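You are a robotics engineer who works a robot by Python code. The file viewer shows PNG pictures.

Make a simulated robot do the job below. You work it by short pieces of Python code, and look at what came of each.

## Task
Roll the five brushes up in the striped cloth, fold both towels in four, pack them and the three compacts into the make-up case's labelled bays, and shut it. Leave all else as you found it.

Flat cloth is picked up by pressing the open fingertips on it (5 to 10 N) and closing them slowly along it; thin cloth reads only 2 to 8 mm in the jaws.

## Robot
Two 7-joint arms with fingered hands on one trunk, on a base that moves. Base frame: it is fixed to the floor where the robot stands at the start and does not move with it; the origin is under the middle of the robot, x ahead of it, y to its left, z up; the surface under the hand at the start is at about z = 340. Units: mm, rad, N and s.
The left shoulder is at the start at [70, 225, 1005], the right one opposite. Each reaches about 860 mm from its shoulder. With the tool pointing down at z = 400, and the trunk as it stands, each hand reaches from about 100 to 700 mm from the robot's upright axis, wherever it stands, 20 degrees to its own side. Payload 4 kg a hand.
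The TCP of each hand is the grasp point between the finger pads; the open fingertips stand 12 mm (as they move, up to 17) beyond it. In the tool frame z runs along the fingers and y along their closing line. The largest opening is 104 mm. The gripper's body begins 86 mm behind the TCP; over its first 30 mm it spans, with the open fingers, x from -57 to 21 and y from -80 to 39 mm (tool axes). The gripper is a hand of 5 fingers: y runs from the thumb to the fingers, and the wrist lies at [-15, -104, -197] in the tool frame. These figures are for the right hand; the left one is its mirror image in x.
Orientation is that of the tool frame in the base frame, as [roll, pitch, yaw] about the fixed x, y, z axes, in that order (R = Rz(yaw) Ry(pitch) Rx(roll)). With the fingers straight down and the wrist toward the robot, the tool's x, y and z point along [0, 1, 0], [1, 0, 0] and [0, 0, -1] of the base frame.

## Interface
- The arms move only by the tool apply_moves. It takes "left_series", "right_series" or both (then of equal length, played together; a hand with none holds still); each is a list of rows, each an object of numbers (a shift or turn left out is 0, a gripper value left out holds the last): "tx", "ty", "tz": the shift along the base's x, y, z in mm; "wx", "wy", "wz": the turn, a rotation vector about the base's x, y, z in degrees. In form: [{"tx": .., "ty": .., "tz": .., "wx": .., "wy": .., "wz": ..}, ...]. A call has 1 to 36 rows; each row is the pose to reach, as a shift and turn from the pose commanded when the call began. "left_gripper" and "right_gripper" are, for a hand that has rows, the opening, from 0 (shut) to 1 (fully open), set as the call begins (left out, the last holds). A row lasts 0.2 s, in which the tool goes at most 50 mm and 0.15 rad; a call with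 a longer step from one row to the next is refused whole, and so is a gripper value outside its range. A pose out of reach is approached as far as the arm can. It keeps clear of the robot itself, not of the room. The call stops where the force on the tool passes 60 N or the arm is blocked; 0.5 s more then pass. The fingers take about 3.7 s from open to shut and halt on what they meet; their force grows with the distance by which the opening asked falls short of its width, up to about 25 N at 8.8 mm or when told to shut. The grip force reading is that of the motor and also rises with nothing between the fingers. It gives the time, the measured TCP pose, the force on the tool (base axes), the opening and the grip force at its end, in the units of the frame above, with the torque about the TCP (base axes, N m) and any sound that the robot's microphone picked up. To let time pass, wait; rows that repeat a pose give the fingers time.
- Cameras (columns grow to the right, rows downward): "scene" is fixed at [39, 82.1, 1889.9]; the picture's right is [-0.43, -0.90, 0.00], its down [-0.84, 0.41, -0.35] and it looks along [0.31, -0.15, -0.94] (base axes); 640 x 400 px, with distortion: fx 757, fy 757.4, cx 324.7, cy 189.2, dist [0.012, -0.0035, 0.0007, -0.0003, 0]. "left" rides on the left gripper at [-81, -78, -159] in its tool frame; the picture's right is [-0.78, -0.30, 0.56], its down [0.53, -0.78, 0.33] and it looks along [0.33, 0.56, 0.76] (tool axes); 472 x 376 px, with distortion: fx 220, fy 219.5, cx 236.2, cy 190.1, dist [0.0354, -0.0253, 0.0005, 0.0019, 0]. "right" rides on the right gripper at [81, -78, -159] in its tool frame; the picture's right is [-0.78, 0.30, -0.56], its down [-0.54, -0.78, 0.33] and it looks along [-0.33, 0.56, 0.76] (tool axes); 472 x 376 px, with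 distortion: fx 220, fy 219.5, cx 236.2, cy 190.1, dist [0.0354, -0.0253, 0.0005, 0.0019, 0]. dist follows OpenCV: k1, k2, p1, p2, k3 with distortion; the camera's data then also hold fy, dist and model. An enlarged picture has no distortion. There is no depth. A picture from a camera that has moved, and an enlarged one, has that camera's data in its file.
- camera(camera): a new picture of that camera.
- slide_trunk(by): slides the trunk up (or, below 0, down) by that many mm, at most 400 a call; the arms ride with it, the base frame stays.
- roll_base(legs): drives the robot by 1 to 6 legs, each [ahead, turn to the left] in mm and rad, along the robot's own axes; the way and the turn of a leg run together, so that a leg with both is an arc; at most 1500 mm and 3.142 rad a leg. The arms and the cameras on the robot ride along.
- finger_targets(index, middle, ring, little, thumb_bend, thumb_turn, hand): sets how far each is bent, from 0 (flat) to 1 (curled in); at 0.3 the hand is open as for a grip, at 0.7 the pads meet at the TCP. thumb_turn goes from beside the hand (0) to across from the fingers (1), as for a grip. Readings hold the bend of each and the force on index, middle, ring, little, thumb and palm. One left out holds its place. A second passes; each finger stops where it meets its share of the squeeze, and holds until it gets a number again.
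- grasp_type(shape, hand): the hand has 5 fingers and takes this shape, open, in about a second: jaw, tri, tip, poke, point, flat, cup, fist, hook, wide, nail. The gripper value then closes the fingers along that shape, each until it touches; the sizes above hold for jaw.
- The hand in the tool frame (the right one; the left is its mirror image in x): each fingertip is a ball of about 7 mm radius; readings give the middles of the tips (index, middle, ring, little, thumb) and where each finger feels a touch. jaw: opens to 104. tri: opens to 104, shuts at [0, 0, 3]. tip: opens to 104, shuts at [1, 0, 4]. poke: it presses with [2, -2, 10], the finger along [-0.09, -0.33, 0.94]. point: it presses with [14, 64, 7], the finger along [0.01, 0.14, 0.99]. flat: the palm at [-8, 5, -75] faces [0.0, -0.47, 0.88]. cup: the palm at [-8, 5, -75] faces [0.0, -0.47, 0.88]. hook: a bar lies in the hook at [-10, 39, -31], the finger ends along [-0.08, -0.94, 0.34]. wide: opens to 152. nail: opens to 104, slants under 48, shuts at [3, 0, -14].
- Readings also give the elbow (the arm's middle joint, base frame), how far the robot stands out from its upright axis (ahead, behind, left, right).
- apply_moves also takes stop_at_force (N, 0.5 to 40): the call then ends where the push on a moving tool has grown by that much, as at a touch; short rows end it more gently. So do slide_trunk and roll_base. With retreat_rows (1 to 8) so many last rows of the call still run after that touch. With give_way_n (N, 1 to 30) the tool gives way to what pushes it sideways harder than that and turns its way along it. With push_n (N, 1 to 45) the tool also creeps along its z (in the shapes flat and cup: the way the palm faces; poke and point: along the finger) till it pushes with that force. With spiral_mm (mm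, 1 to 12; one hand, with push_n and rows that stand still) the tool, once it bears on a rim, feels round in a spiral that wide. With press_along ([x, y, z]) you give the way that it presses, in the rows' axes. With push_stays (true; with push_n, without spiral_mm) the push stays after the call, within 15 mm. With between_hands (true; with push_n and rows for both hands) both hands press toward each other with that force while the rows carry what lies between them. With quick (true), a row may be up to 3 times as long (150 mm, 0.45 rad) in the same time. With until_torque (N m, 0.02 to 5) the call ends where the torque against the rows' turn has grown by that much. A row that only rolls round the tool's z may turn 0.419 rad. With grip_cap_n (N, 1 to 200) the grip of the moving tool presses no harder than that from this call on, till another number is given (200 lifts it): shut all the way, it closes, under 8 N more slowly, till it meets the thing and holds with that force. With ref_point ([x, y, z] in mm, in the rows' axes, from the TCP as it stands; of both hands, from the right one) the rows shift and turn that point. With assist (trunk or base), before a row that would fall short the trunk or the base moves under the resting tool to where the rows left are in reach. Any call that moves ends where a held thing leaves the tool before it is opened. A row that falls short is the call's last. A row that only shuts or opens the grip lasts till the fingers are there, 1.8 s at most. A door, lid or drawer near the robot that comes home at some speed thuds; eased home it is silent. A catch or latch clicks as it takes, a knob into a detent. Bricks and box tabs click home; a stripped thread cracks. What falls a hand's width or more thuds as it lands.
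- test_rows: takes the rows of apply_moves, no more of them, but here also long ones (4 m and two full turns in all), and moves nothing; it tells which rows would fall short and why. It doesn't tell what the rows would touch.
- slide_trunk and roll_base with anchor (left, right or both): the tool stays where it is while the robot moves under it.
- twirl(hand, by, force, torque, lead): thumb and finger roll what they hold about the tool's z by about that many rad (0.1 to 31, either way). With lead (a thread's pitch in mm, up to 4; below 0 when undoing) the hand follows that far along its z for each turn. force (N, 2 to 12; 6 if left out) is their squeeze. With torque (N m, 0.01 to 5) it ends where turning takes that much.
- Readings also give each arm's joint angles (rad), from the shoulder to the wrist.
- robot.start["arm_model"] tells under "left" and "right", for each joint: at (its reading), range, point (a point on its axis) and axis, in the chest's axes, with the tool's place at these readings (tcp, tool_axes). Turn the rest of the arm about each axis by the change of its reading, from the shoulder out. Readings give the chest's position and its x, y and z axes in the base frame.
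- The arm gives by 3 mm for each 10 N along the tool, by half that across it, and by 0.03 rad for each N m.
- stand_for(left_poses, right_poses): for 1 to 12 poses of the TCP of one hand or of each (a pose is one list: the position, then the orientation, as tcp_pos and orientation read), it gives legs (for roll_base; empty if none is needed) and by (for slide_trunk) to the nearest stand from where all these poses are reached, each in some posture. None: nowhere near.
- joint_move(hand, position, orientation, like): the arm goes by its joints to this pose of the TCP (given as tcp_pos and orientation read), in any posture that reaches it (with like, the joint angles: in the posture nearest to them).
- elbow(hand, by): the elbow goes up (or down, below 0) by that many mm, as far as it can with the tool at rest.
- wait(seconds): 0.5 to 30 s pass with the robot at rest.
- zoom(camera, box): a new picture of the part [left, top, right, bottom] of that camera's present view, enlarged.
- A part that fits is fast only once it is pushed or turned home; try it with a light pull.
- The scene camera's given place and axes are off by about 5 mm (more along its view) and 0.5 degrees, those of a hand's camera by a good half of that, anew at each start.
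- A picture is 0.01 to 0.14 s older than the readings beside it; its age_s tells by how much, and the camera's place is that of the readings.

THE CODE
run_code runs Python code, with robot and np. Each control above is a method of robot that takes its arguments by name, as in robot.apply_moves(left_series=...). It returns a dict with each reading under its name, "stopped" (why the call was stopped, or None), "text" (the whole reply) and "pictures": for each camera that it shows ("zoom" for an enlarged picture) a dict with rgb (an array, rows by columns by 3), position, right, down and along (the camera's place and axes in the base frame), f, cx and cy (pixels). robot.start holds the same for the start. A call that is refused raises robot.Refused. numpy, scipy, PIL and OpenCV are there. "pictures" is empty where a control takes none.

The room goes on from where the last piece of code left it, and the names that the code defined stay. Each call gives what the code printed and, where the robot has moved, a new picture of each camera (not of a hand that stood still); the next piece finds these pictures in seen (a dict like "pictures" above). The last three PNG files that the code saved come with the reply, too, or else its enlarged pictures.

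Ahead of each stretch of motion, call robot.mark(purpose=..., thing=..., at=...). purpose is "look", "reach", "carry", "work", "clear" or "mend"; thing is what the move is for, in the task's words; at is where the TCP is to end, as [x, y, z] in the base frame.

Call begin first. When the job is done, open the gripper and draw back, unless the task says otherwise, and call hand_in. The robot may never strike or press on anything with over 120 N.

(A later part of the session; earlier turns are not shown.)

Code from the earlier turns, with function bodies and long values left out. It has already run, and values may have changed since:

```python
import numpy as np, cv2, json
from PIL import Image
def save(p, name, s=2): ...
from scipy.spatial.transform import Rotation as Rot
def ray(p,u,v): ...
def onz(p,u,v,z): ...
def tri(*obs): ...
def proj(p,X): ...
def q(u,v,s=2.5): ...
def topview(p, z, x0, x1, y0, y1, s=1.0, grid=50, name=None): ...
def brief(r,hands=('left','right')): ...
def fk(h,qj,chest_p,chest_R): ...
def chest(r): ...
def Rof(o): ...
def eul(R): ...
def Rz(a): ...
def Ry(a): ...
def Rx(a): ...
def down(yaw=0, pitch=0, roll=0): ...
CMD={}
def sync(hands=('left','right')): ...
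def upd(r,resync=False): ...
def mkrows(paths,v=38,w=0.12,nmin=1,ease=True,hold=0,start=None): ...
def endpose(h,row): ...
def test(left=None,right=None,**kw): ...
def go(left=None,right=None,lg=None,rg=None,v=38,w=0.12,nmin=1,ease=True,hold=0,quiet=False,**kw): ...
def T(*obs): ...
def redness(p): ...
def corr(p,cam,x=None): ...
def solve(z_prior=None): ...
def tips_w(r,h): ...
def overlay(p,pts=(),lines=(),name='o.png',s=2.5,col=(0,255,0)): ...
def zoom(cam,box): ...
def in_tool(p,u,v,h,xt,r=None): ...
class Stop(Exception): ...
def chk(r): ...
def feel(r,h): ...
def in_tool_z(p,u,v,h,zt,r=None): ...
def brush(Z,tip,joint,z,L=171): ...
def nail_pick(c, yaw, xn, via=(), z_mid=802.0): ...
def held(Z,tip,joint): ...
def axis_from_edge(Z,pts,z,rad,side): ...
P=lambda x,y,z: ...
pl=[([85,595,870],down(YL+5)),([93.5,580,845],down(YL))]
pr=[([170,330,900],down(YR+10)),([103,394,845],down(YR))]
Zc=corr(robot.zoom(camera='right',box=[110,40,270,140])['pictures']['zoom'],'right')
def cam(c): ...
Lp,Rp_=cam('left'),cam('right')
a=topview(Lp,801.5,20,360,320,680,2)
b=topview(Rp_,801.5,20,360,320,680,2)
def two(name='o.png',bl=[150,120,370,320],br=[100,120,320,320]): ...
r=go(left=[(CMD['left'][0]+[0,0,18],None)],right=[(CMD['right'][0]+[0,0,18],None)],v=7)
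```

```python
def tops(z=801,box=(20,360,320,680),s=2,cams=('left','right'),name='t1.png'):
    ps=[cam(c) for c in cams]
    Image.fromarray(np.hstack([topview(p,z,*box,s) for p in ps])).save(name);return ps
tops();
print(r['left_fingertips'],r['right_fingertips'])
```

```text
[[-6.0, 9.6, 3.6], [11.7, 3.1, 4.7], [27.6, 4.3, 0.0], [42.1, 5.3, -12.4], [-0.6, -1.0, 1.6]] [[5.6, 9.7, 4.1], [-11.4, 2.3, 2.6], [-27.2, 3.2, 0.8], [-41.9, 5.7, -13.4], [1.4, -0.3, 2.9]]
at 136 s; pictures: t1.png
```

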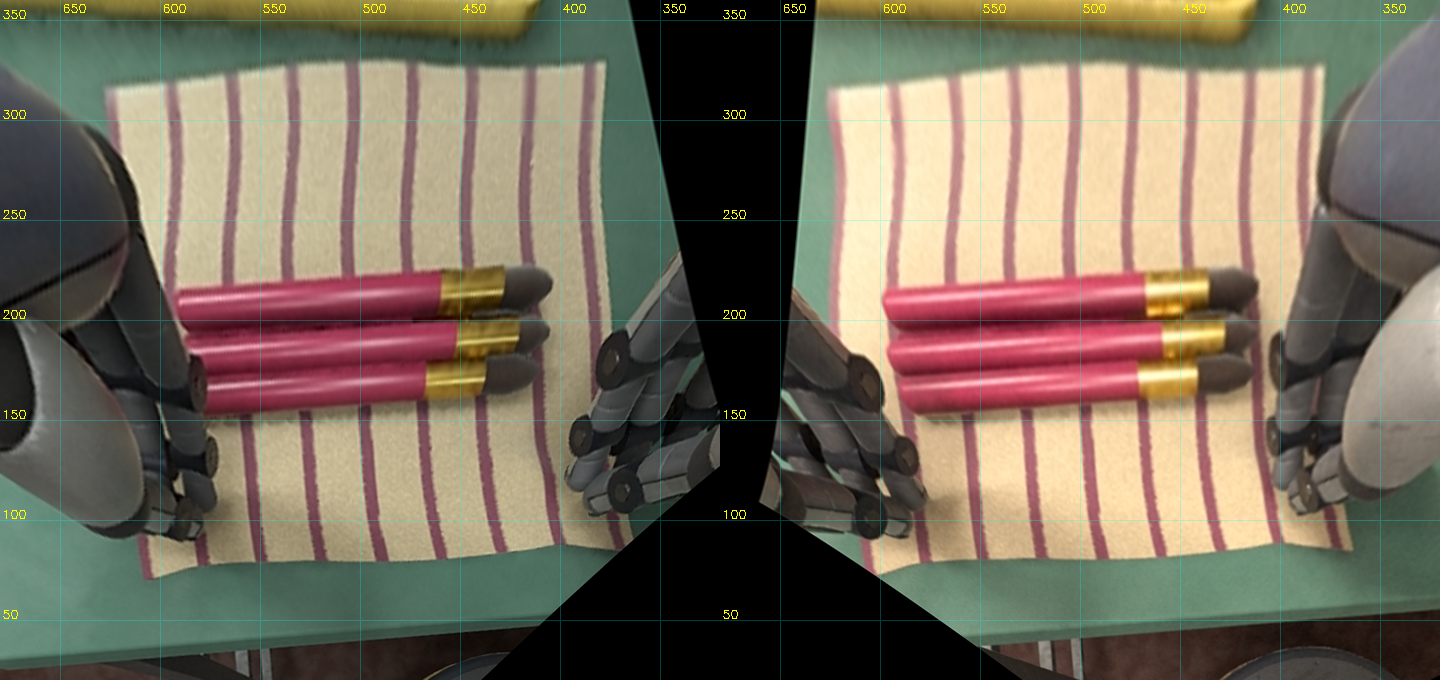

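```python
robot.mark(purpose='mend',thing="striped cloth: pinch the near edge, wider",at=[105,600,812])
YL,YR=4,10
r=chk(go(left=[([100,595,829],down(YL-3)),([105,600.5,822],down(YL))],right=[([111,390,829],down(YR+2)),([117,388,822],down(YR))],lg=0.46,rg=0.46,grip_cap_n=14,nmin=9,quiet=True)); print(r['left_width'],r['right_width'],tips_w(r,'left'),tips_w(r,'right'))
r=go(left=[([105,600.5,813],None)],right=[([117,388,813],None)],v=5,hold=5,push_n=7); feel(r,'left');feel(r,'right')
two();
```

```text
47.5 46.9 [[136.8 597.  818.4]
 [135.  613.7 817.4]
 [135.5 629.4 820.9]
 [136.  645.8 833.9]
 [ 73.1 597.4 819.1]] [[145.5 399.4 817.3]
 [149.7 381.7 818. ]
 [152.3 365.4 819.8]
 [156.6 352.3 833.2]
 [ 85.8 381.3 819.2]]
t 139.6 stopped: None | base [-129.6, 179.5, 0.505] chest [-131.2, 178.7, 1329.6]
  left pos [106.2, 600.9, 811.9] ori [3.14, 0.003, 1.641] F [1.6, -0.7, 5.7] w 47.3 gf 0.1 elbow [-191.0, 723.0, 1225.0]
  right pos [116.5, 387.6, 811.8] ori [3.138, 0.0, 1.745] F [0.2, -1.4, 5.8] w 46.9 gf 0.1 elbow [35.0, 45.0, 1000.0]
  forces [0.0, 0.0, 0.0, 0.0, 1.6, 0.1] touch [None, None, None, None, [-3.3, -36.1, 11.5]] w 47.3 gf 0.1
  forces [0.0, 0.1, 0.1, 0.0, 0.1, 0.0] touch None w 46.9 gf 0.1
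at 140 s; pictures: scene, right, left, o.png
```

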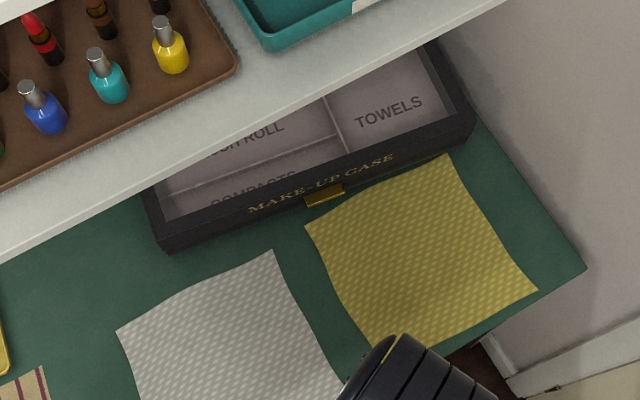

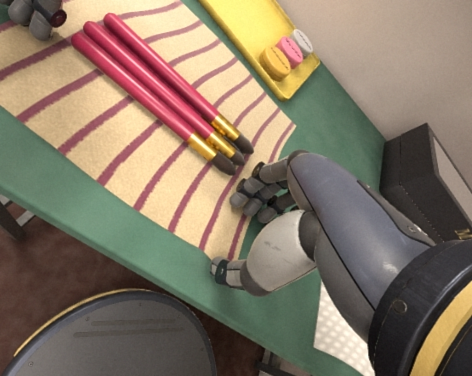

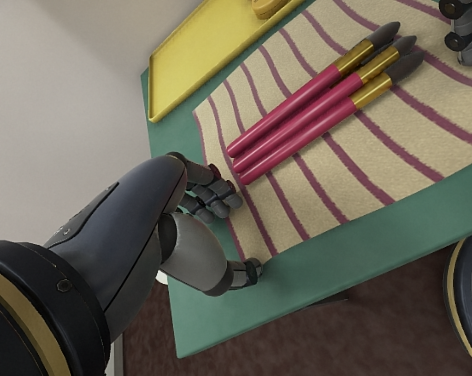

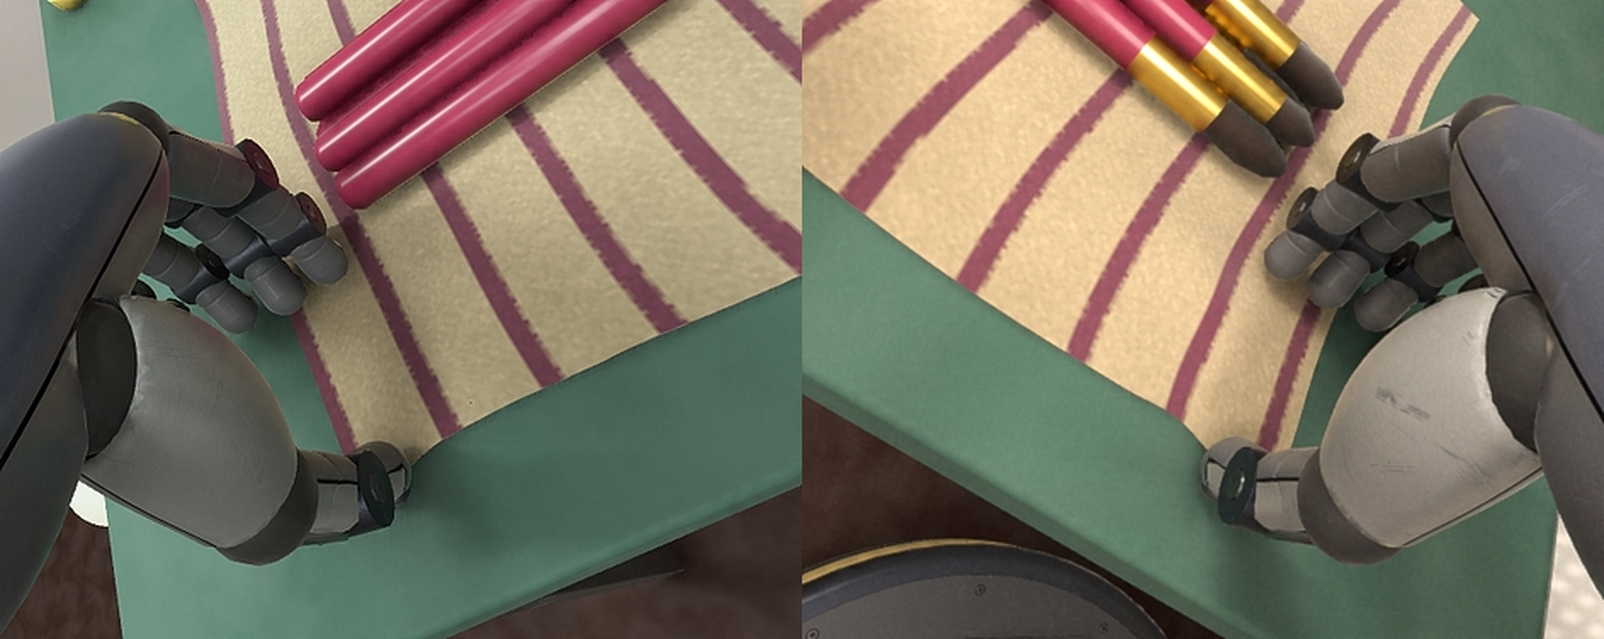

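```python
def head(y): return np.array([np.cos(np.radians(y)),np.sin(np.radians(y)),0])
robot.mark(purpose='work',thing="striped cloth: pinch the near edge",at=[129,602,812])
r=go(left=[(CMD['left'][0]+10*head(YL),None)],right=[(CMD['right'][0]+10*head(YR),None)],lg=0.26,rg=0.26,v=2.7,ease=False,push_n=7); feel(r,'left');feel(r,'right')
two();
```

```text
t 140.9 stopped: None | base [-129.6, 179.6, 0.505] chest [-129.5, 179.1, 1329.5]
  left pos [118.1, 601.5, 810.6] ori [3.138, 0.005, 1.641] F [2.5, -1.2, 3.8] w 24.6 gf 8.6 elbow [-183.0, 723.0, 1222.0]
  right pos [128.7, 390.0, 811.0] ori [3.14, -0.002, 1.745] F [1.8, 0.4, 4.3] w 23.1 gf 5.4 elbow [40.0, 47.0, 1000.0]
  forces [0.0, 0.0, 0.1, 0.0, 0.0, 0.0] touch None w 24.6 gf 8.6
  forces [0.0, 0.1, 0.0, 0.0, 0.0, 0.0] touch None w 23.1 gf 5.4
at 141 s; pictures: scene, right, left, o.png
```

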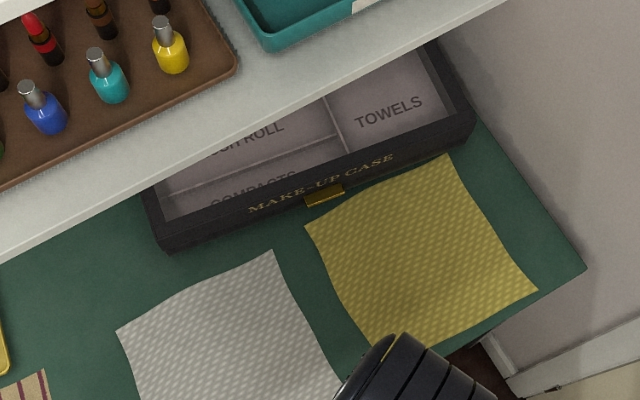

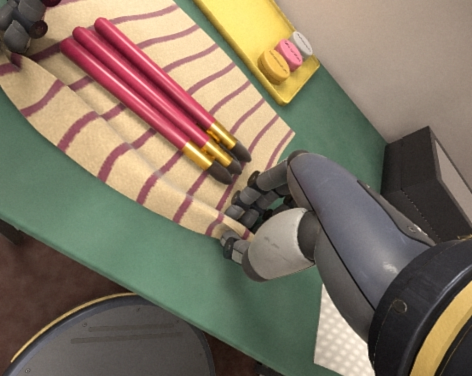

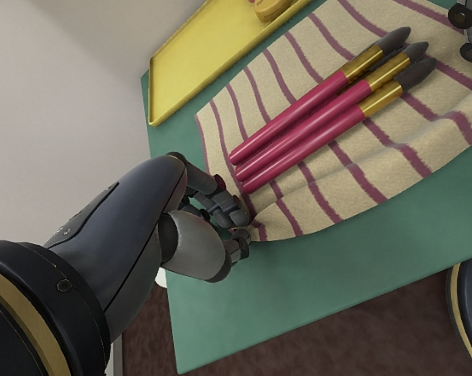

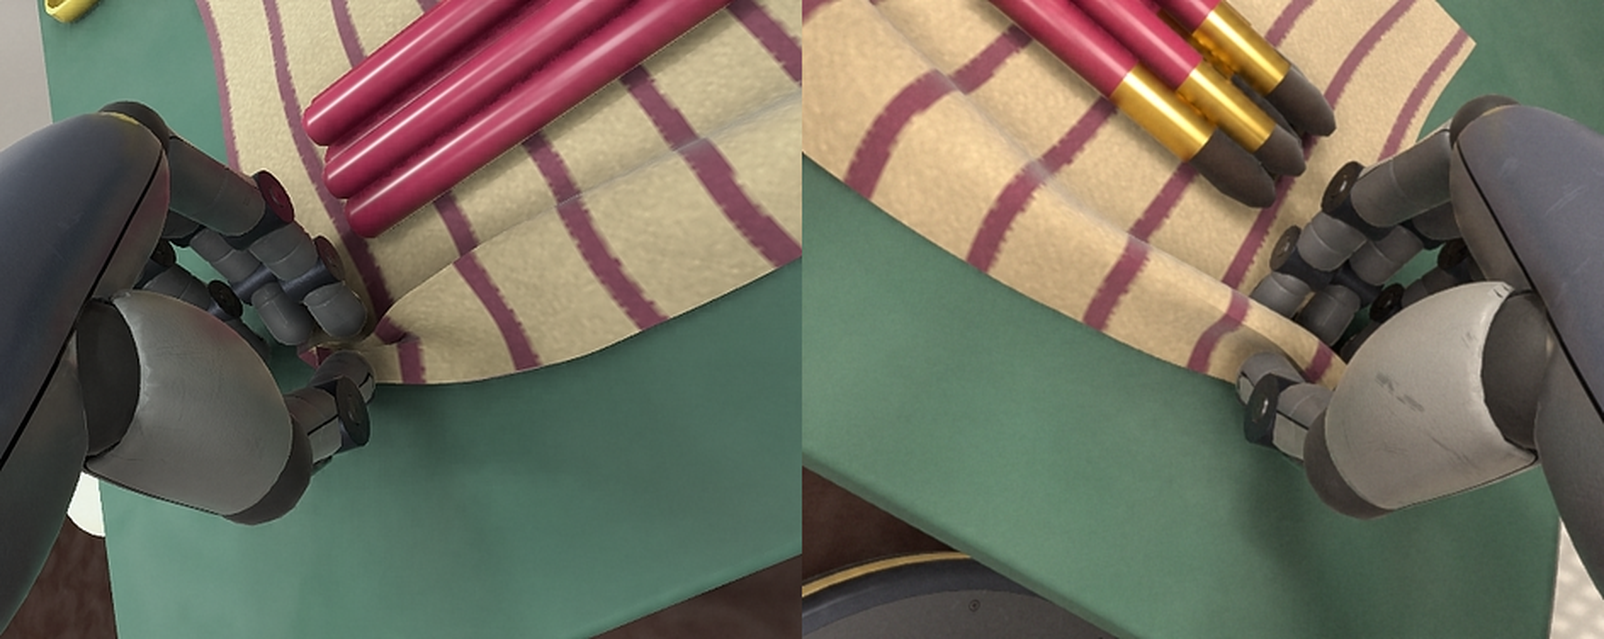

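```python
print(r['left_fingertips'],r['right_fingertips'])
r=go(left=[(CMD['left'][0]+3*head(YL),None)],right=[(CMD['right'][0]+3*head(YR),None)],lg=0,rg=0,nmin=4,hold=2,ease=False,push_n=6); feel(r,'left');feel(r,'right')
print(r['left_fingertips'],r['right_fingertips'])
r=go(left=[(CMD['left'][0]+[3,0,22],None)],right=[(CMD['right'][0]+[3,0,22],None)],v=7); feel(r,'left');feel(r,'right'); sync()
two();
```

```text
[[-5.9, 12.7, 2.9], [10.5, 18.9, 3.1], [27.1, 16.7, 0.2], [43.3, 18.6, -11.6], [-2.5, -7.9, -1.5]] [[5.9, 14.0, 3.6], [-11.1, 17.3, 3.4], [-27.1, 15.2, 0.7], [-42.4, 16.7, -12.3], [1.2, -8.2, 0.0]]
t 145.4 stopped: None | base [-129.7, 179.5, 0.505] chest [-131.5, 178.7, 1329.6]
  left pos [118.5, 601.7, 811.5] ori [3.136, 0.004, 1.642] F [0.5, -0.3, 5.8] w 8.1 gf 13.9 elbow [-182.0, 723.0, 1222.0]
  right pos [128.1, 390.3, 812.2] ori [3.142, 0.0, 1.747] F [-0.4, -2.7, 5.4] w 0.0 gf 13.7 elbow [41.0, 47.0, 1001.0]
  forces [0.0, 0.1, 0.0, 0.0, 0.0, 0.0] touch None w 8.1 gf 13.9
  forces [0.1, 0.1, 0.1, 0.0, 0.1, 0.0] touch None w 0.0 gf 13.7
[[-6.1, 7.1, 4.3], [10.5, 10.1, 2.8], [26.5, 4.7, 0.3], [42.7, 6.8, -12.0], [0.4, -6.3, 0.2]] [[5.4, 12.9, 4.4], [-10.9, 7.8, 4.1], [-27.8, 5.0, 0.3], [-42.6, 7.0, -12.8], [1.2, 0.6, 3.0]]
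t 147.0 stopped: None | base [-129.6, 179.5, 0.505] chest [-130.6, 179.3, 1329.6]
  left pos [121.4, 601.1, 830.2] ori [-3.142, 0.005, 1.641] F [1.0, -2.0, -0.3] w 7.7 gf 13.9 elbow [-184.0, 727.0, 1234.0]
  right pos [132.1, 389.9, 832.0] ori [-3.14, 0.002, 1.745] F [-0.3, -2.3, -0.5] w 0.0 gf 13.6 elbow [41.0, 48.0, 1001.0]
  forces [0.1, 0.0, 0.0, 0.1, 0.1, 0.1] touch None w 7.7 gf 13.9
  forces [0.0, 0.0, 0.0, 0.0, 0.0, 0.1] touch None w 0.0 gf 13.6
at 147 s; pictures: scene, right, left, o.png
```

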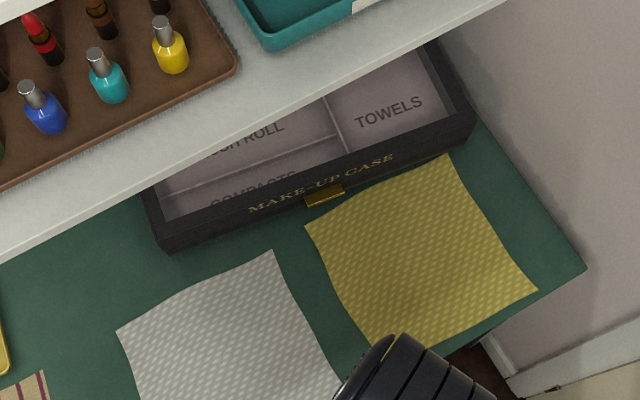

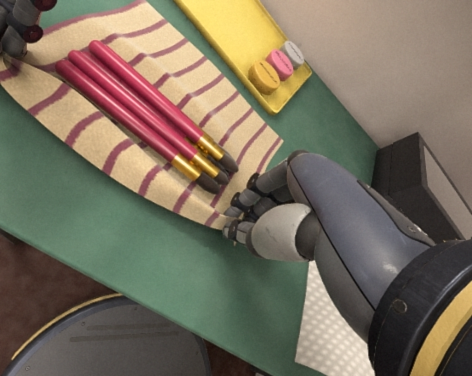

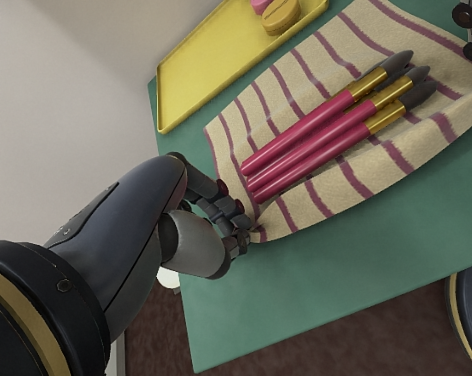

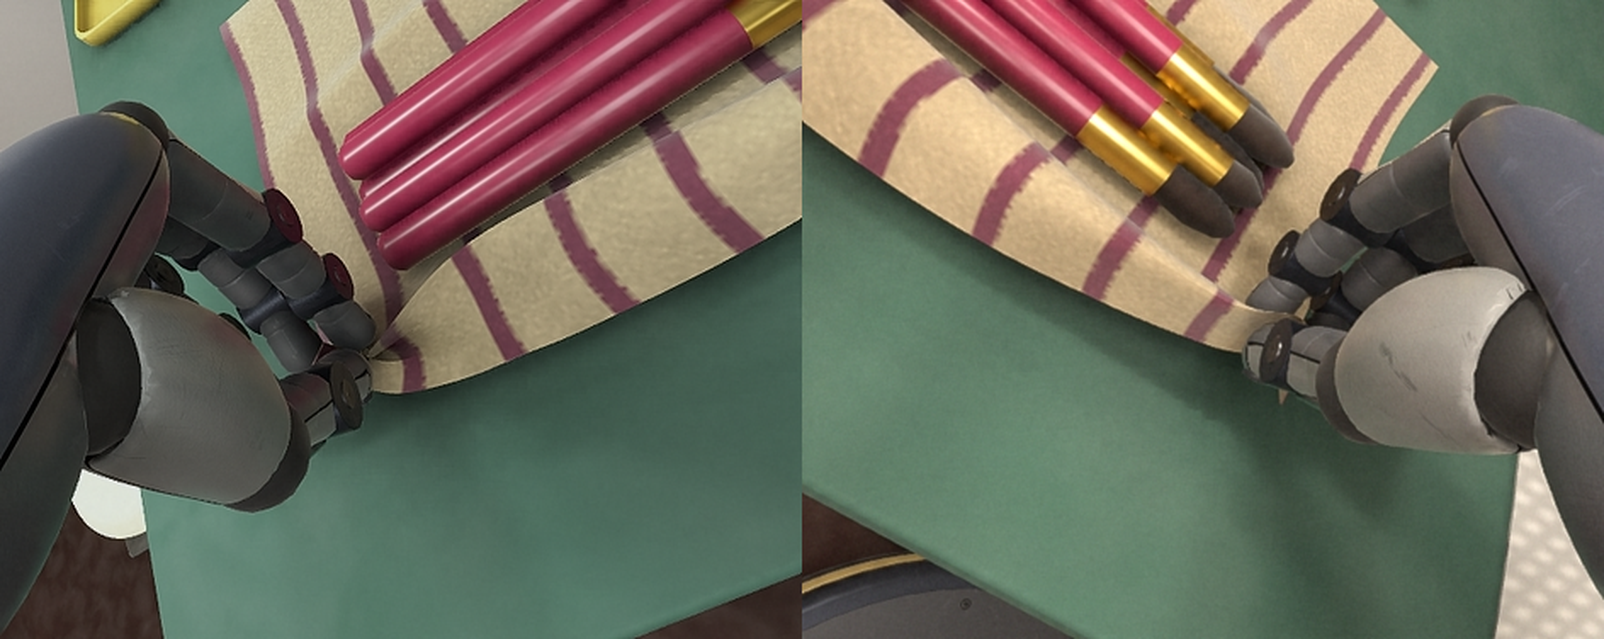

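```python
a=zoom('left',[190,0,472,260]);b=zoom('right',[0,0,300,260]);save(a,'a.png',2.5);save(b,'b.png',2.5);A,B=a,b
tops();
```

```text
at 148 s; pictures: a.png, b.png, t1.png
```

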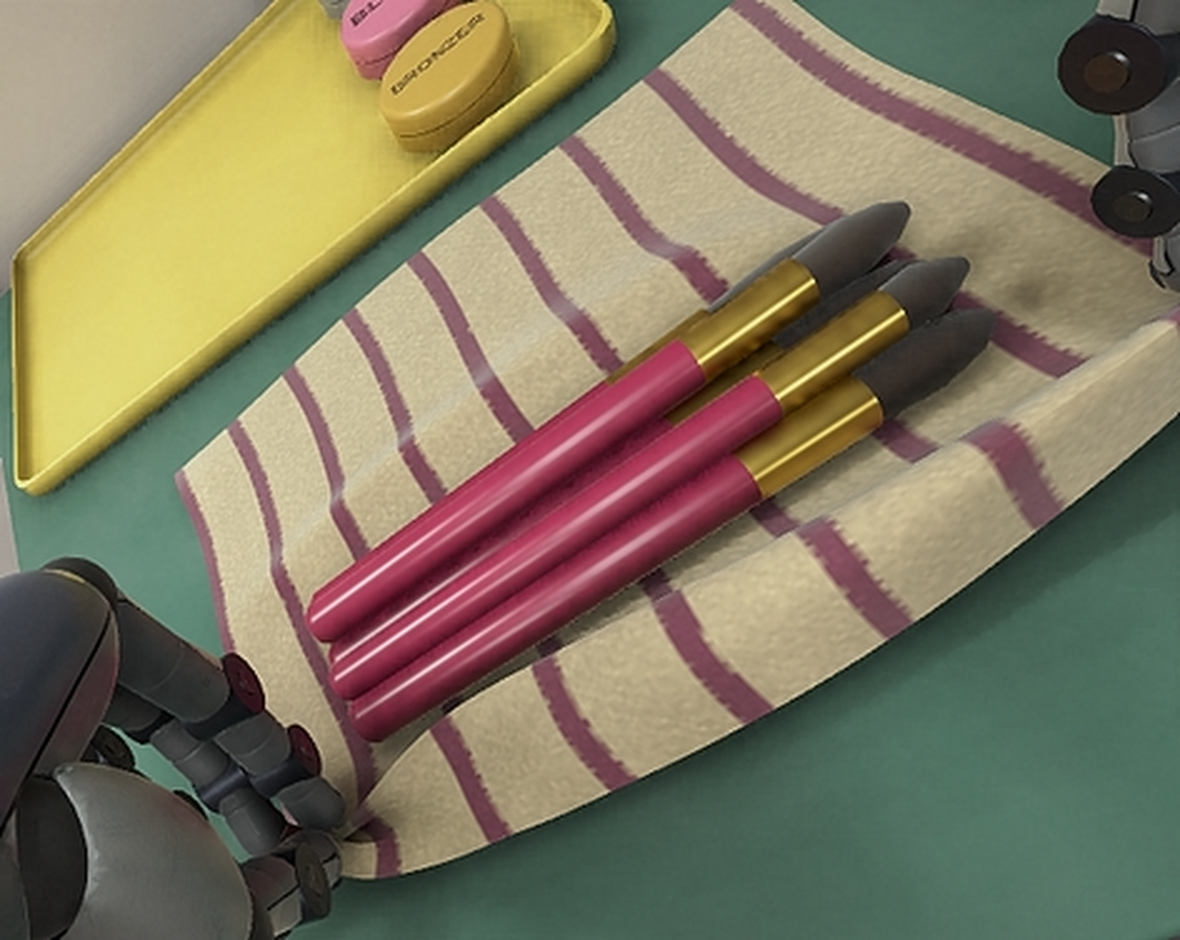

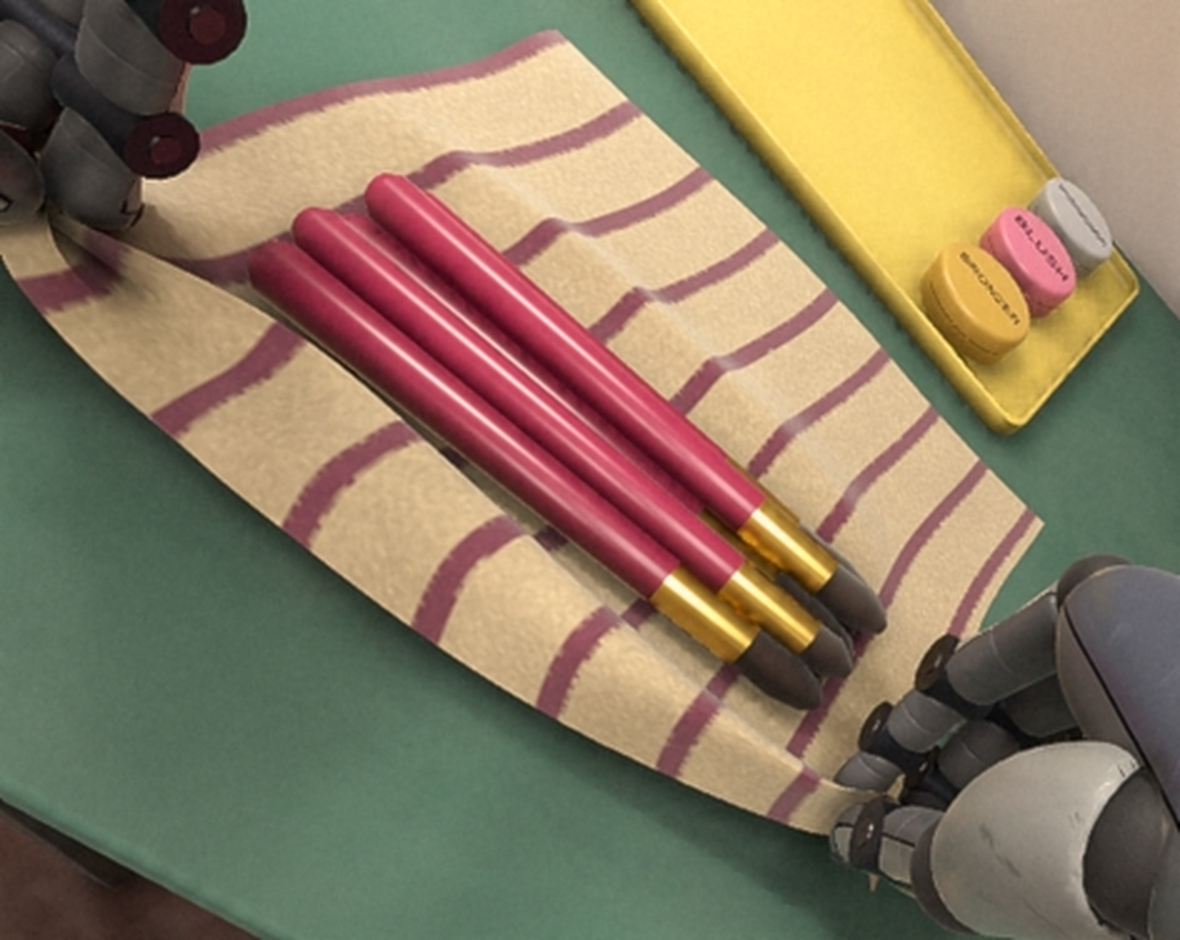

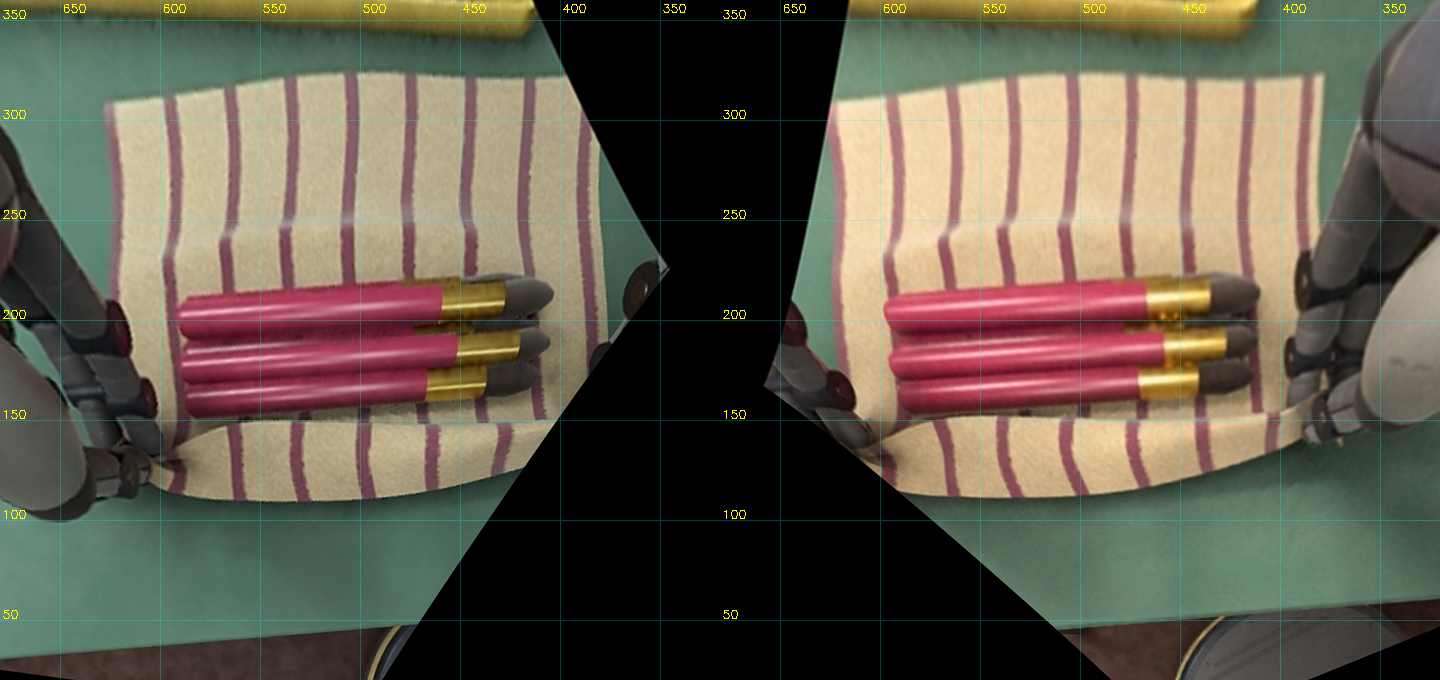

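```python
for n,a,b in [('e2',(388,877),(32,297)),('e3',(497,837),(163,427)),('e4',(625,783),(296,537)),('e5',(757,715),(427,636)),('e6',(897,631),(548,713)),('e7',(1047,519),(667,773)),
 ('r3',(437,720),(290,330)),('r4',(540,660),(410,427)),('r5',(660,600),(510,520)),('r6',(812,527),(605,612)),('r7',(990,428),(708,697)),
 ('bump3',(337,500),(553,225)),('bump4',(405,442),(638,295)),('bump5',(484,378),(717,365)),('far5',(415,258),(829,294)),('tip4',(903,211),(879,625)),('tip3',(993,318),(814,701))]:
    print(n,T((A,*a),(B,*b)))
print(tips_w(r,'left')[[0,1,4]],tips_w(r,'right')[[0,1,4]])
```

```text
e2 (array([110.6, 587.4, 812.3]), [1.2, 1.2])
e3 (array([108.8, 558.4, 808.7]), [0.6, 0.6])
e4 (array([106.6, 526. , 813. ]), [0.7, 0.7])
e5 (array([109.2, 496. , 809.4]), [0.6, 0.6])
e6 (array([112.6, 466.4, 810.1]), [0.7, 0.7])
e7 (array([118.5, 436.9, 813.7]), [0.5, 0.5])
r3 (array([137.3, 557.6, 822.1]), [0.4, 0.4])
r4 (array([138.2, 529. , 822.8]), [0.5, 0.5])
r5 (array([135.7, 500.6, 825.5]), [0.4, 0.4])
r6 (array([130.1, 471.7, 832.6]), [0.2, 0.2])
r7 (array([128.1, 443. , 837.8]), [0.2, 0.2])
bump3 (array([231.4, 563.9, 809.2]), [1.0, 1.0])
bump4 (array([238.3, 536.5, 806.8]), [0.7, 0.7])
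bump5 (array([241.9, 506.5, 806.3]), [0.7, 0.7])
far5 (array([320.7, 504.5, 801.2]), [0.0, 0.0])
tip4 (array([192.6, 417.1, 823.3]), [0.1, 0.1])
tip3 (array([162.2, 418. , 815. ]), [0.4, 0.4])
[[128.9 595.5 825.9]
 [129.6 613.3 828.5]
 [115.1 601.1 830. ]] [[144.8 398.2 827.7]
 [141.7 380.5 827.9]
 [133.  391.2 830. ]]
at 148 s; pictures: none, as the robot has not moved
```

```python
AX=np.array([-np.sin(np.radians(3.3)),np.cos(np.radians(3.3)),0]);FW=head(3.3)
def pitched(R,deg): return Rot.from_rotvec(-AX*np.radians(deg)).as_matrix()@R
G0={h:CMD[h] for h in CMD}
def both(*wps,base=None):
    base=base or G0
    return {h:[(base[h][0]+FW*dx+[0,0,dz],pitched(base[h][1],pt)) for dx,dz,pt in wps] for h in ('left','right')}
robot.mark(purpose='work',thing='striped cloth: near flap over the brushes',at=(G0['left'][0]+FW*50+[0,0,12]).tolist())
w=both((15,9,-6),(35,13,-14),(50,12,-20))
t=test(**w,v=8,w=0.06)
if 'short' not in t['text']:
    r=go(**w,v=8,w=0.06); print(r['right_joint angles'])
    A=zoom('left',[190,0,472,260]);B=zoom('right',[0,0,300,260]);save(A,'a.png',2.2);save(B,'b.png',2.2)
```

```text
9 rows: every row is in reach
left fingertips at the last pose, as now bent (base frame): [[176.0, 599.0, 836.0], [178.0, 616.0, 837.0], [174.0, 632.0, 841.0], [179.0, 648.0, 851.0], [165.0, 604.0, 844.0]]
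right fingertips at the last pose, as now bent (base frame): [[193.0, 401.0, 836.0], [190.0, 383.0, 837.0], [192.0, 366.0, 841.0], [200.0, 352.0, 851.0], [182.0, 394.0, 842.0]]
t 150.1 stopped: None | base [-129.6, 179.5, 0.505] chest [-130.3, 179.2, 1328.4]
  left pos [171.6, 604.1, 842.2] ori [-2.789, -0.005, 1.639] F [2.1, -1.6, -2.2] w 7.7 gf 14.5 elbow [-70.0, 717.0, 1269.0]
  right pos [182.4, 392.9, 843.9] ori [-2.798, -0.036, 1.739] F [0.1, -0.7, 0.7] w 0.0 gf 14.4 elbow [94.0, 66.0, 1006.0]
[0.18, -0.009, -0.85, 1.698, -0.138, -1.676, 1.166]
at 150 s; pictures: scene, right, left, a.png, b.png
```

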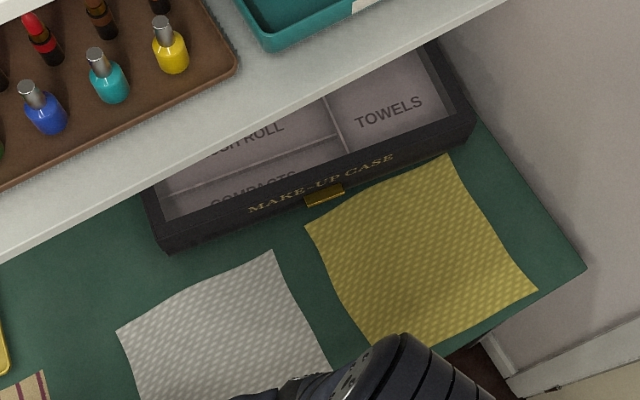

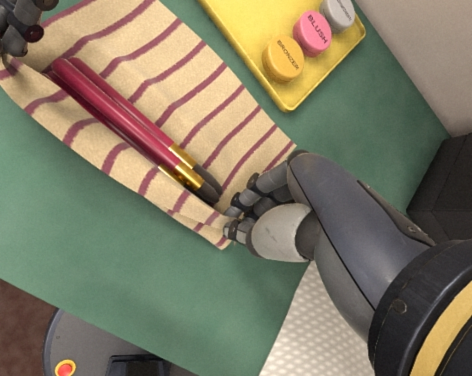

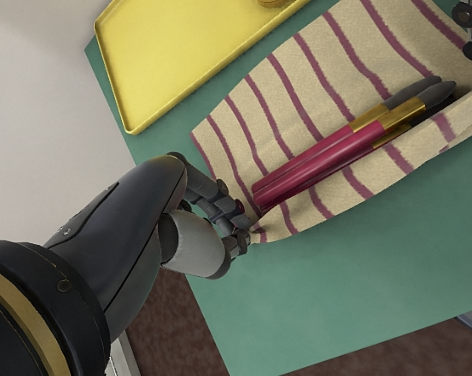

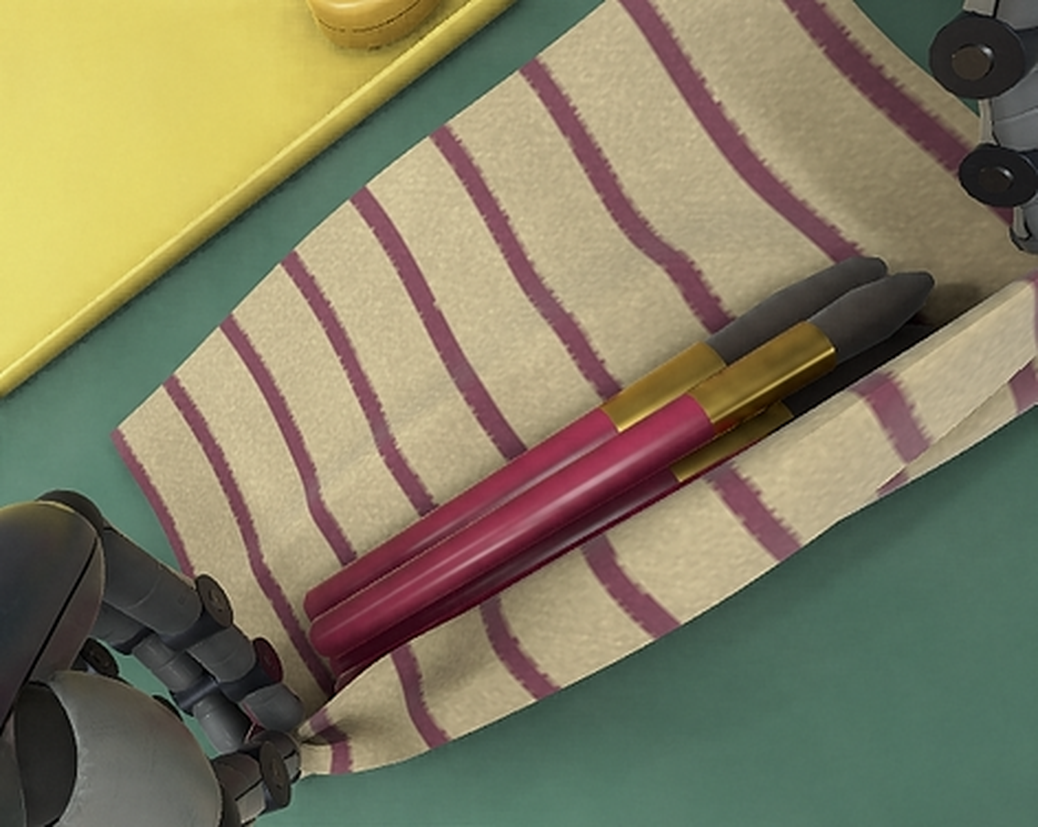

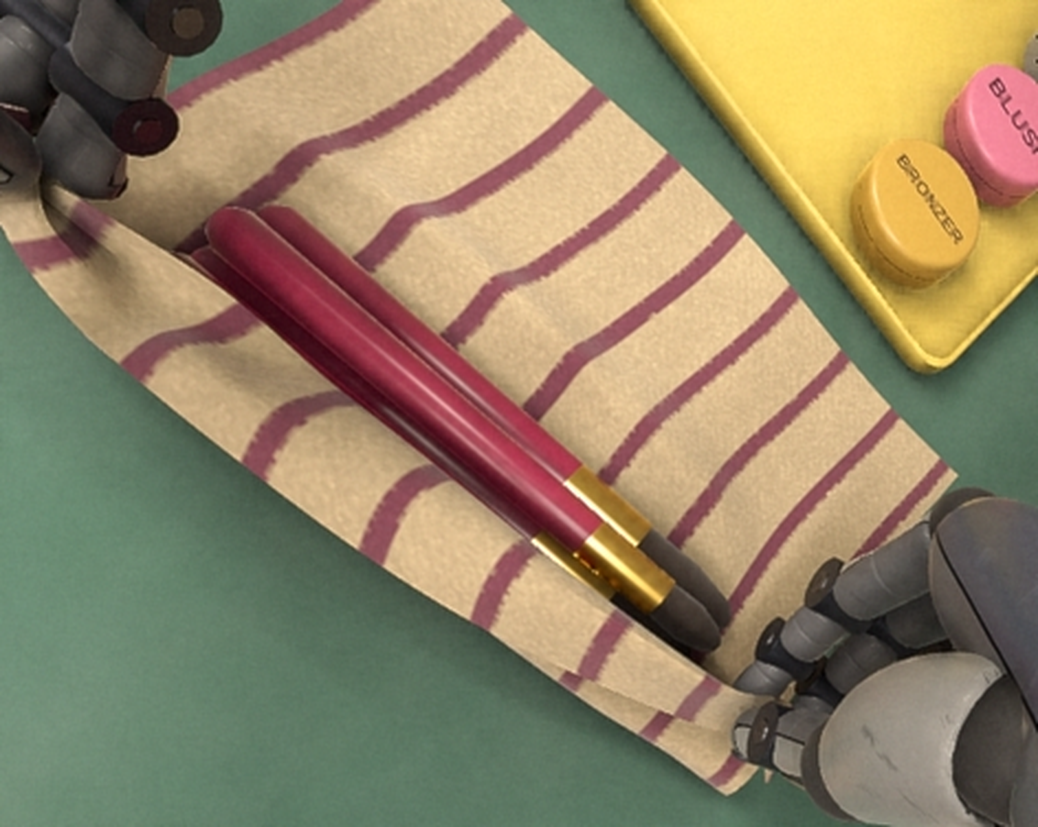

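```python
def T2(s,*obs): return tri(*[(p,*q(u,v,s)) for p,u,v in obs])
for n,a,b in [('e2',(342,772),(27,258)),('e3',(437,744),(133,374)),('e4',(545,694),(255,472)),('e5',(667,632),(372,559)),('e6',(790,555),(480,621)),('e7',(915,457),(587,676)),
 ('r3',(400,650),(252,314)),('r4',(488,605),(345,398)),('r5',(593,542),(432,474)),('r6',(718,469),(528,547)),('r7',(875,382),(622,618)),
 ('tip4',(928,281),(714,645)),('tip1',(882,266),(725,625)),('end4',(322,640),(222,222)),('end1',(314,603),(282,215)),('far5',(359,191),(737,229))]:
    print(n,T2(2.2,(A,*a),(B,*b)))
```

```text
e2 (array([155.2, 589. , 830.3]), [1.5, 1.5])
e3 (array([150.8, 561.3, 827.8]), [1.1, 1.1])
e4 (array([151. , 530. , 829.5]), [1.0, 1.0])
e5 (array([152.4, 498.5, 831.2]), [0.9, 0.9])
e6 (array([156.8, 470.2, 836. ]), [1.2, 1.2])
e7 (array([163.9, 440.5, 832. ]), [1.0, 1.0])
r3 (array([178.9, 559.1, 824.1]), [1.3, 1.3])
r4 (array([178.4, 531.7, 825.3]), [1.1, 1.1])
r5 (array([178. , 502.5, 836.3]), [0.2, 0.2])
r6 (array([178.9, 473.9, 842.3]), [0.1, 0.1])
r7 (array([179.3, 445.5, 849.7]), [0.5, 0.5])
tip4 (array([196.1, 417.2, 825.6]), [0.3, 0.3])
tip1 (array([206.8, 415.6, 813.3]), [0.1, 0.1])
end4 (array([192.1, 579.8, 821.6]), [0.6, 0.6])
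end1 (array([206.2, 579.8, 811.2]), [1.0, 1.0])
far5 (array([325. , 503.6, 798.6]), [0.8, 0.8])
at 150 s; pictures: none, as the robot has not moved
```

```python
w=both((63,11,-24),(76,8,-27))
t=test(**w,v=6,w=0.05)
if 'short' not in t['text']:
    r=go(**w,v=6,w=0.05); print(r['right_joint angles'])
    A=zoom('left',[190,0,472,280]);B=zoom('right',[0,0,300,280]);save(A,'a.png',2.2);save(B,'b.png',2.2)
```

```text
6 rows: every row is in reach
left fingertips at the last pose, as now bent (base frame): [[202.0, 600.0, 831.0], [203.0, 617.0, 832.0], [199.0, 633.0, 836.0], [206.0, 650.0, 846.0], [191.0, 606.0, 841.0]]
right fingertips at the last pose, as now bent (base frame): [[218.0, 403.0, 830.0], [215.0, 385.0, 832.0], [217.0, 368.0, 836.0], [227.0, 354.0, 845.0], [208.0, 396.0, 838.0]]
t 151.6 stopped: None | base [-129.6, 179.5, 0.505] chest [-130.3, 179.4, 1330.0]
  left pos [197.2, 605.4, 838.1] ori [-2.676, -0.005, 1.64] F [1.2, -0.9, -2.3] w 7.7 gf 13.8 elbow [-29.0, 698.0, 1266.0]
  right pos [208.7, 394.7, 839.8] ori [-2.671, -0.051, 1.731] F [-2.3, -1.2, 0.0] w 0.0 gf 14.4 elbow [126.0, 72.0, 1016.0]
[0.274, 0.019, -0.784, 1.604, 0.07, -1.663, 1.131]
at 152 s; pictures: scene, right, left, a.png, b.png
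```

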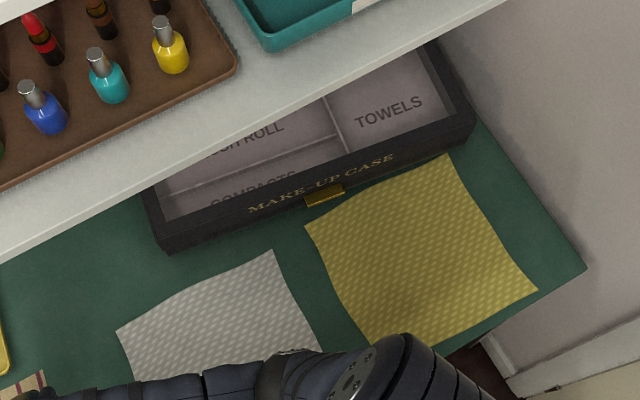

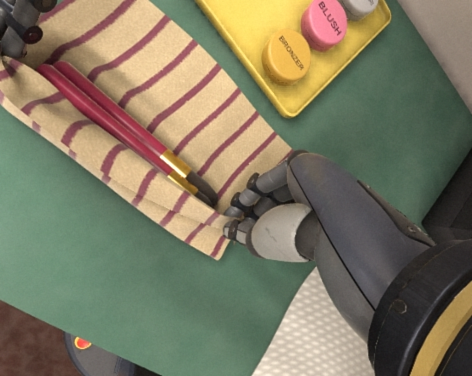

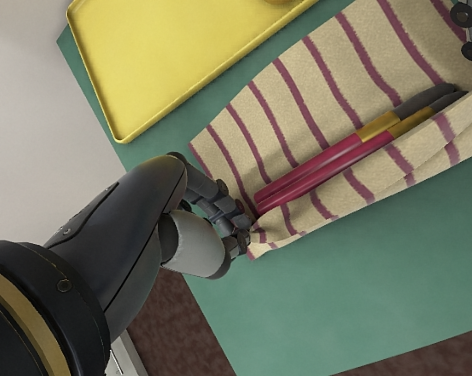

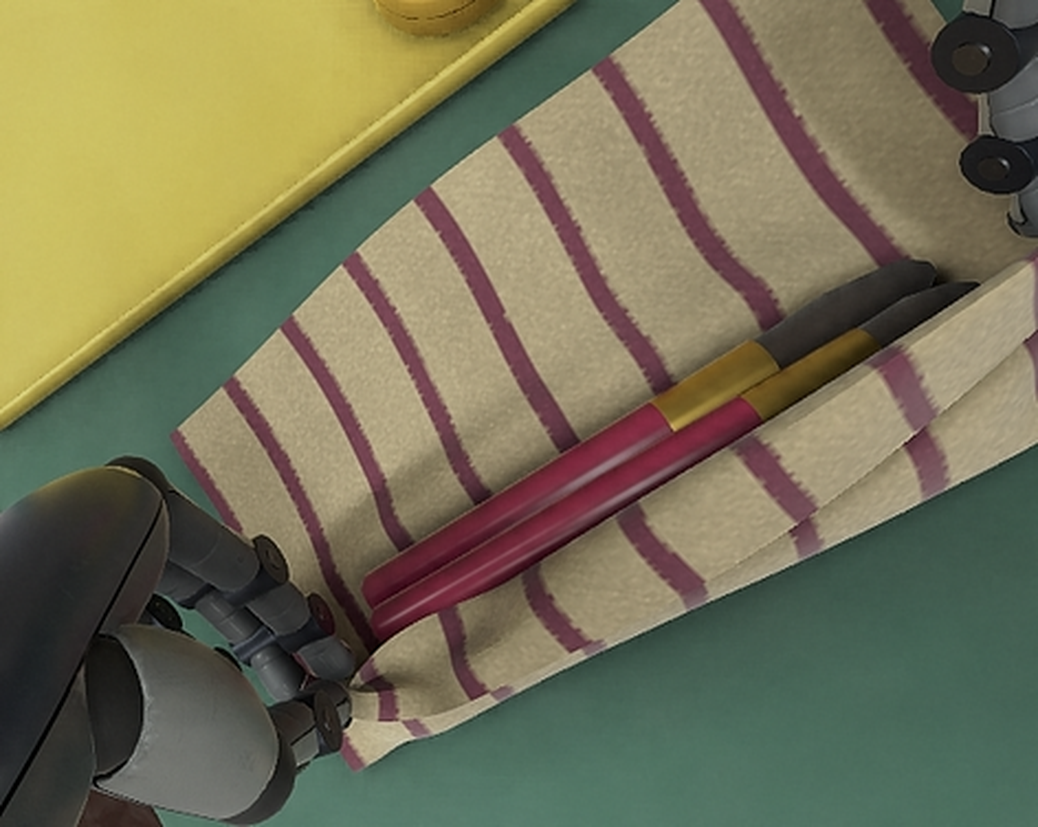

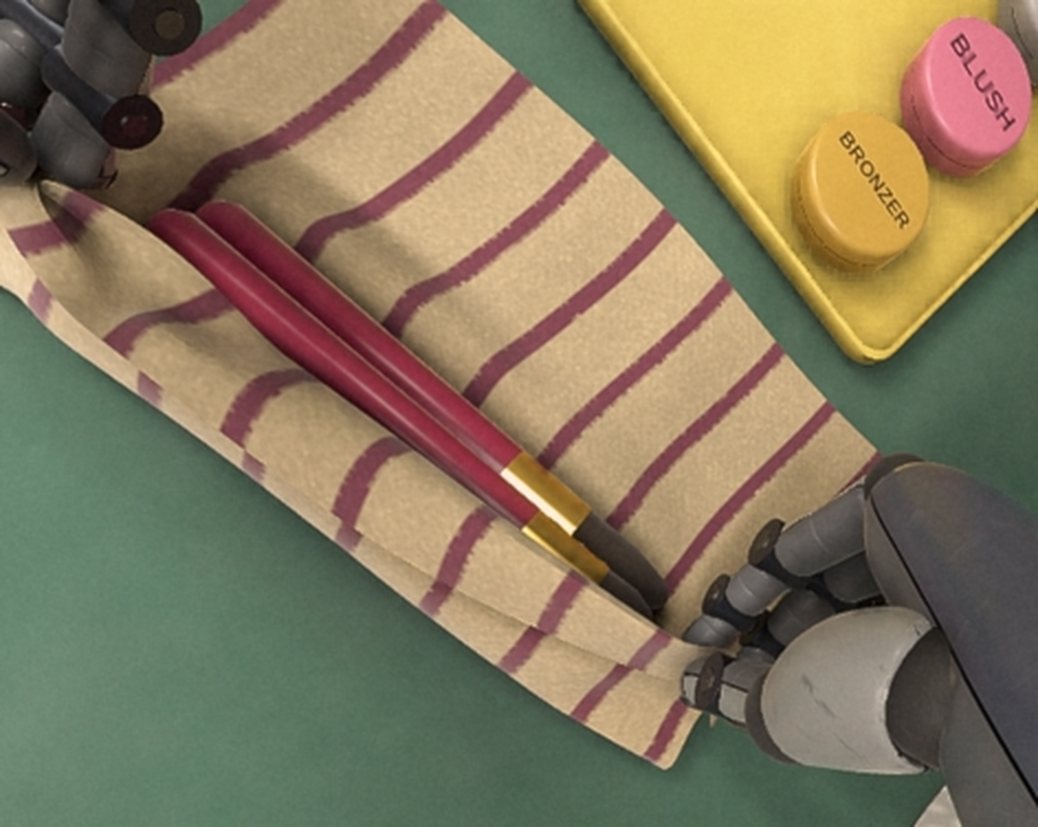

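```python
for n,a,b in [('e2',(388,720),(20,245)),('e3',(477,697),(117,348)),('e4',(573,650),(233,435)),('e5',(690,597),(342,515)),('e6',(805,520),(440,580)),('e7',(925,425),(548,627)),
 ('r3',(448,611),(225,300)),('r4',(530,570),(312,377)),('r5',(628,512),(402,447)),('r6',(745,442),(487,514)),('r7',(885,355),(578,580)),
 ('back5',(697,607),(345,544)),('back6',(812,553),(428,610)),('back7',(935,496),(508,670)),
 ('tip4',(972,290),(650,608)),('tip1',(930,272),(662,595)),('end4',(380,620),(162,218)),('end1',(372,587),(210,210)),('far5',(423,195),(668,215))]:
    print(n,T2(2.2,(A,*a),(B,*b)))
```

```text
e2 (array([178.7, 592.8, 824.3]), [1.2, 1.2])
e3 (array([174.4, 563.6, 826.8]), [1.4, 1.4])
e4 (array([175.5, 533.2, 827.3]), [1.5, 1.5])
e5 (array([176.9, 501.5, 832.1]), [2.1, 2.1])
e6 (array([181.2, 472.3, 834.3]), [0.9, 0.9])
e7 (array([189.2, 442.1, 831.3]), [1.5, 1.5])
r3 (array([200.1, 560.4, 819.2]), [1.1, 1.1])
r4 (array([199.8, 533.1, 821.2]), [1.0, 1.0])
r5 (array([201.6, 503.5, 828.9]), [0.7, 0.7])
r6 (array([203.2, 475.2, 838.6]), [0.1, 0.1])
r7 (array([205.9, 445.8, 842.4]), [0.1, 0.1])
back5 (array([169.5, 499.3, 810.7]), [1.5, 1.5])
back6 (array([170.3, 469.6, 813.9]), [1.1, 1.1])
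back7 (array([170.4, 439.7, 810. ]), [1.4, 1.4])
tip4 (array([211.6, 424.6, 837.1]), [2.3, 2.3])
tip1 (array([219.6, 420.6, 820.9]), [1.3, 1.3])
end4 (array([206.3, 580.1, 823.4]), [0.0, 0.0])
end1 (array([216.8, 579.6, 815.6]), [0.4, 0.4])
far5 (array([325.2, 504.3, 797.9]), [0.1, 0.1])
at 152 s; pictures: none, as the robot has not moved
```

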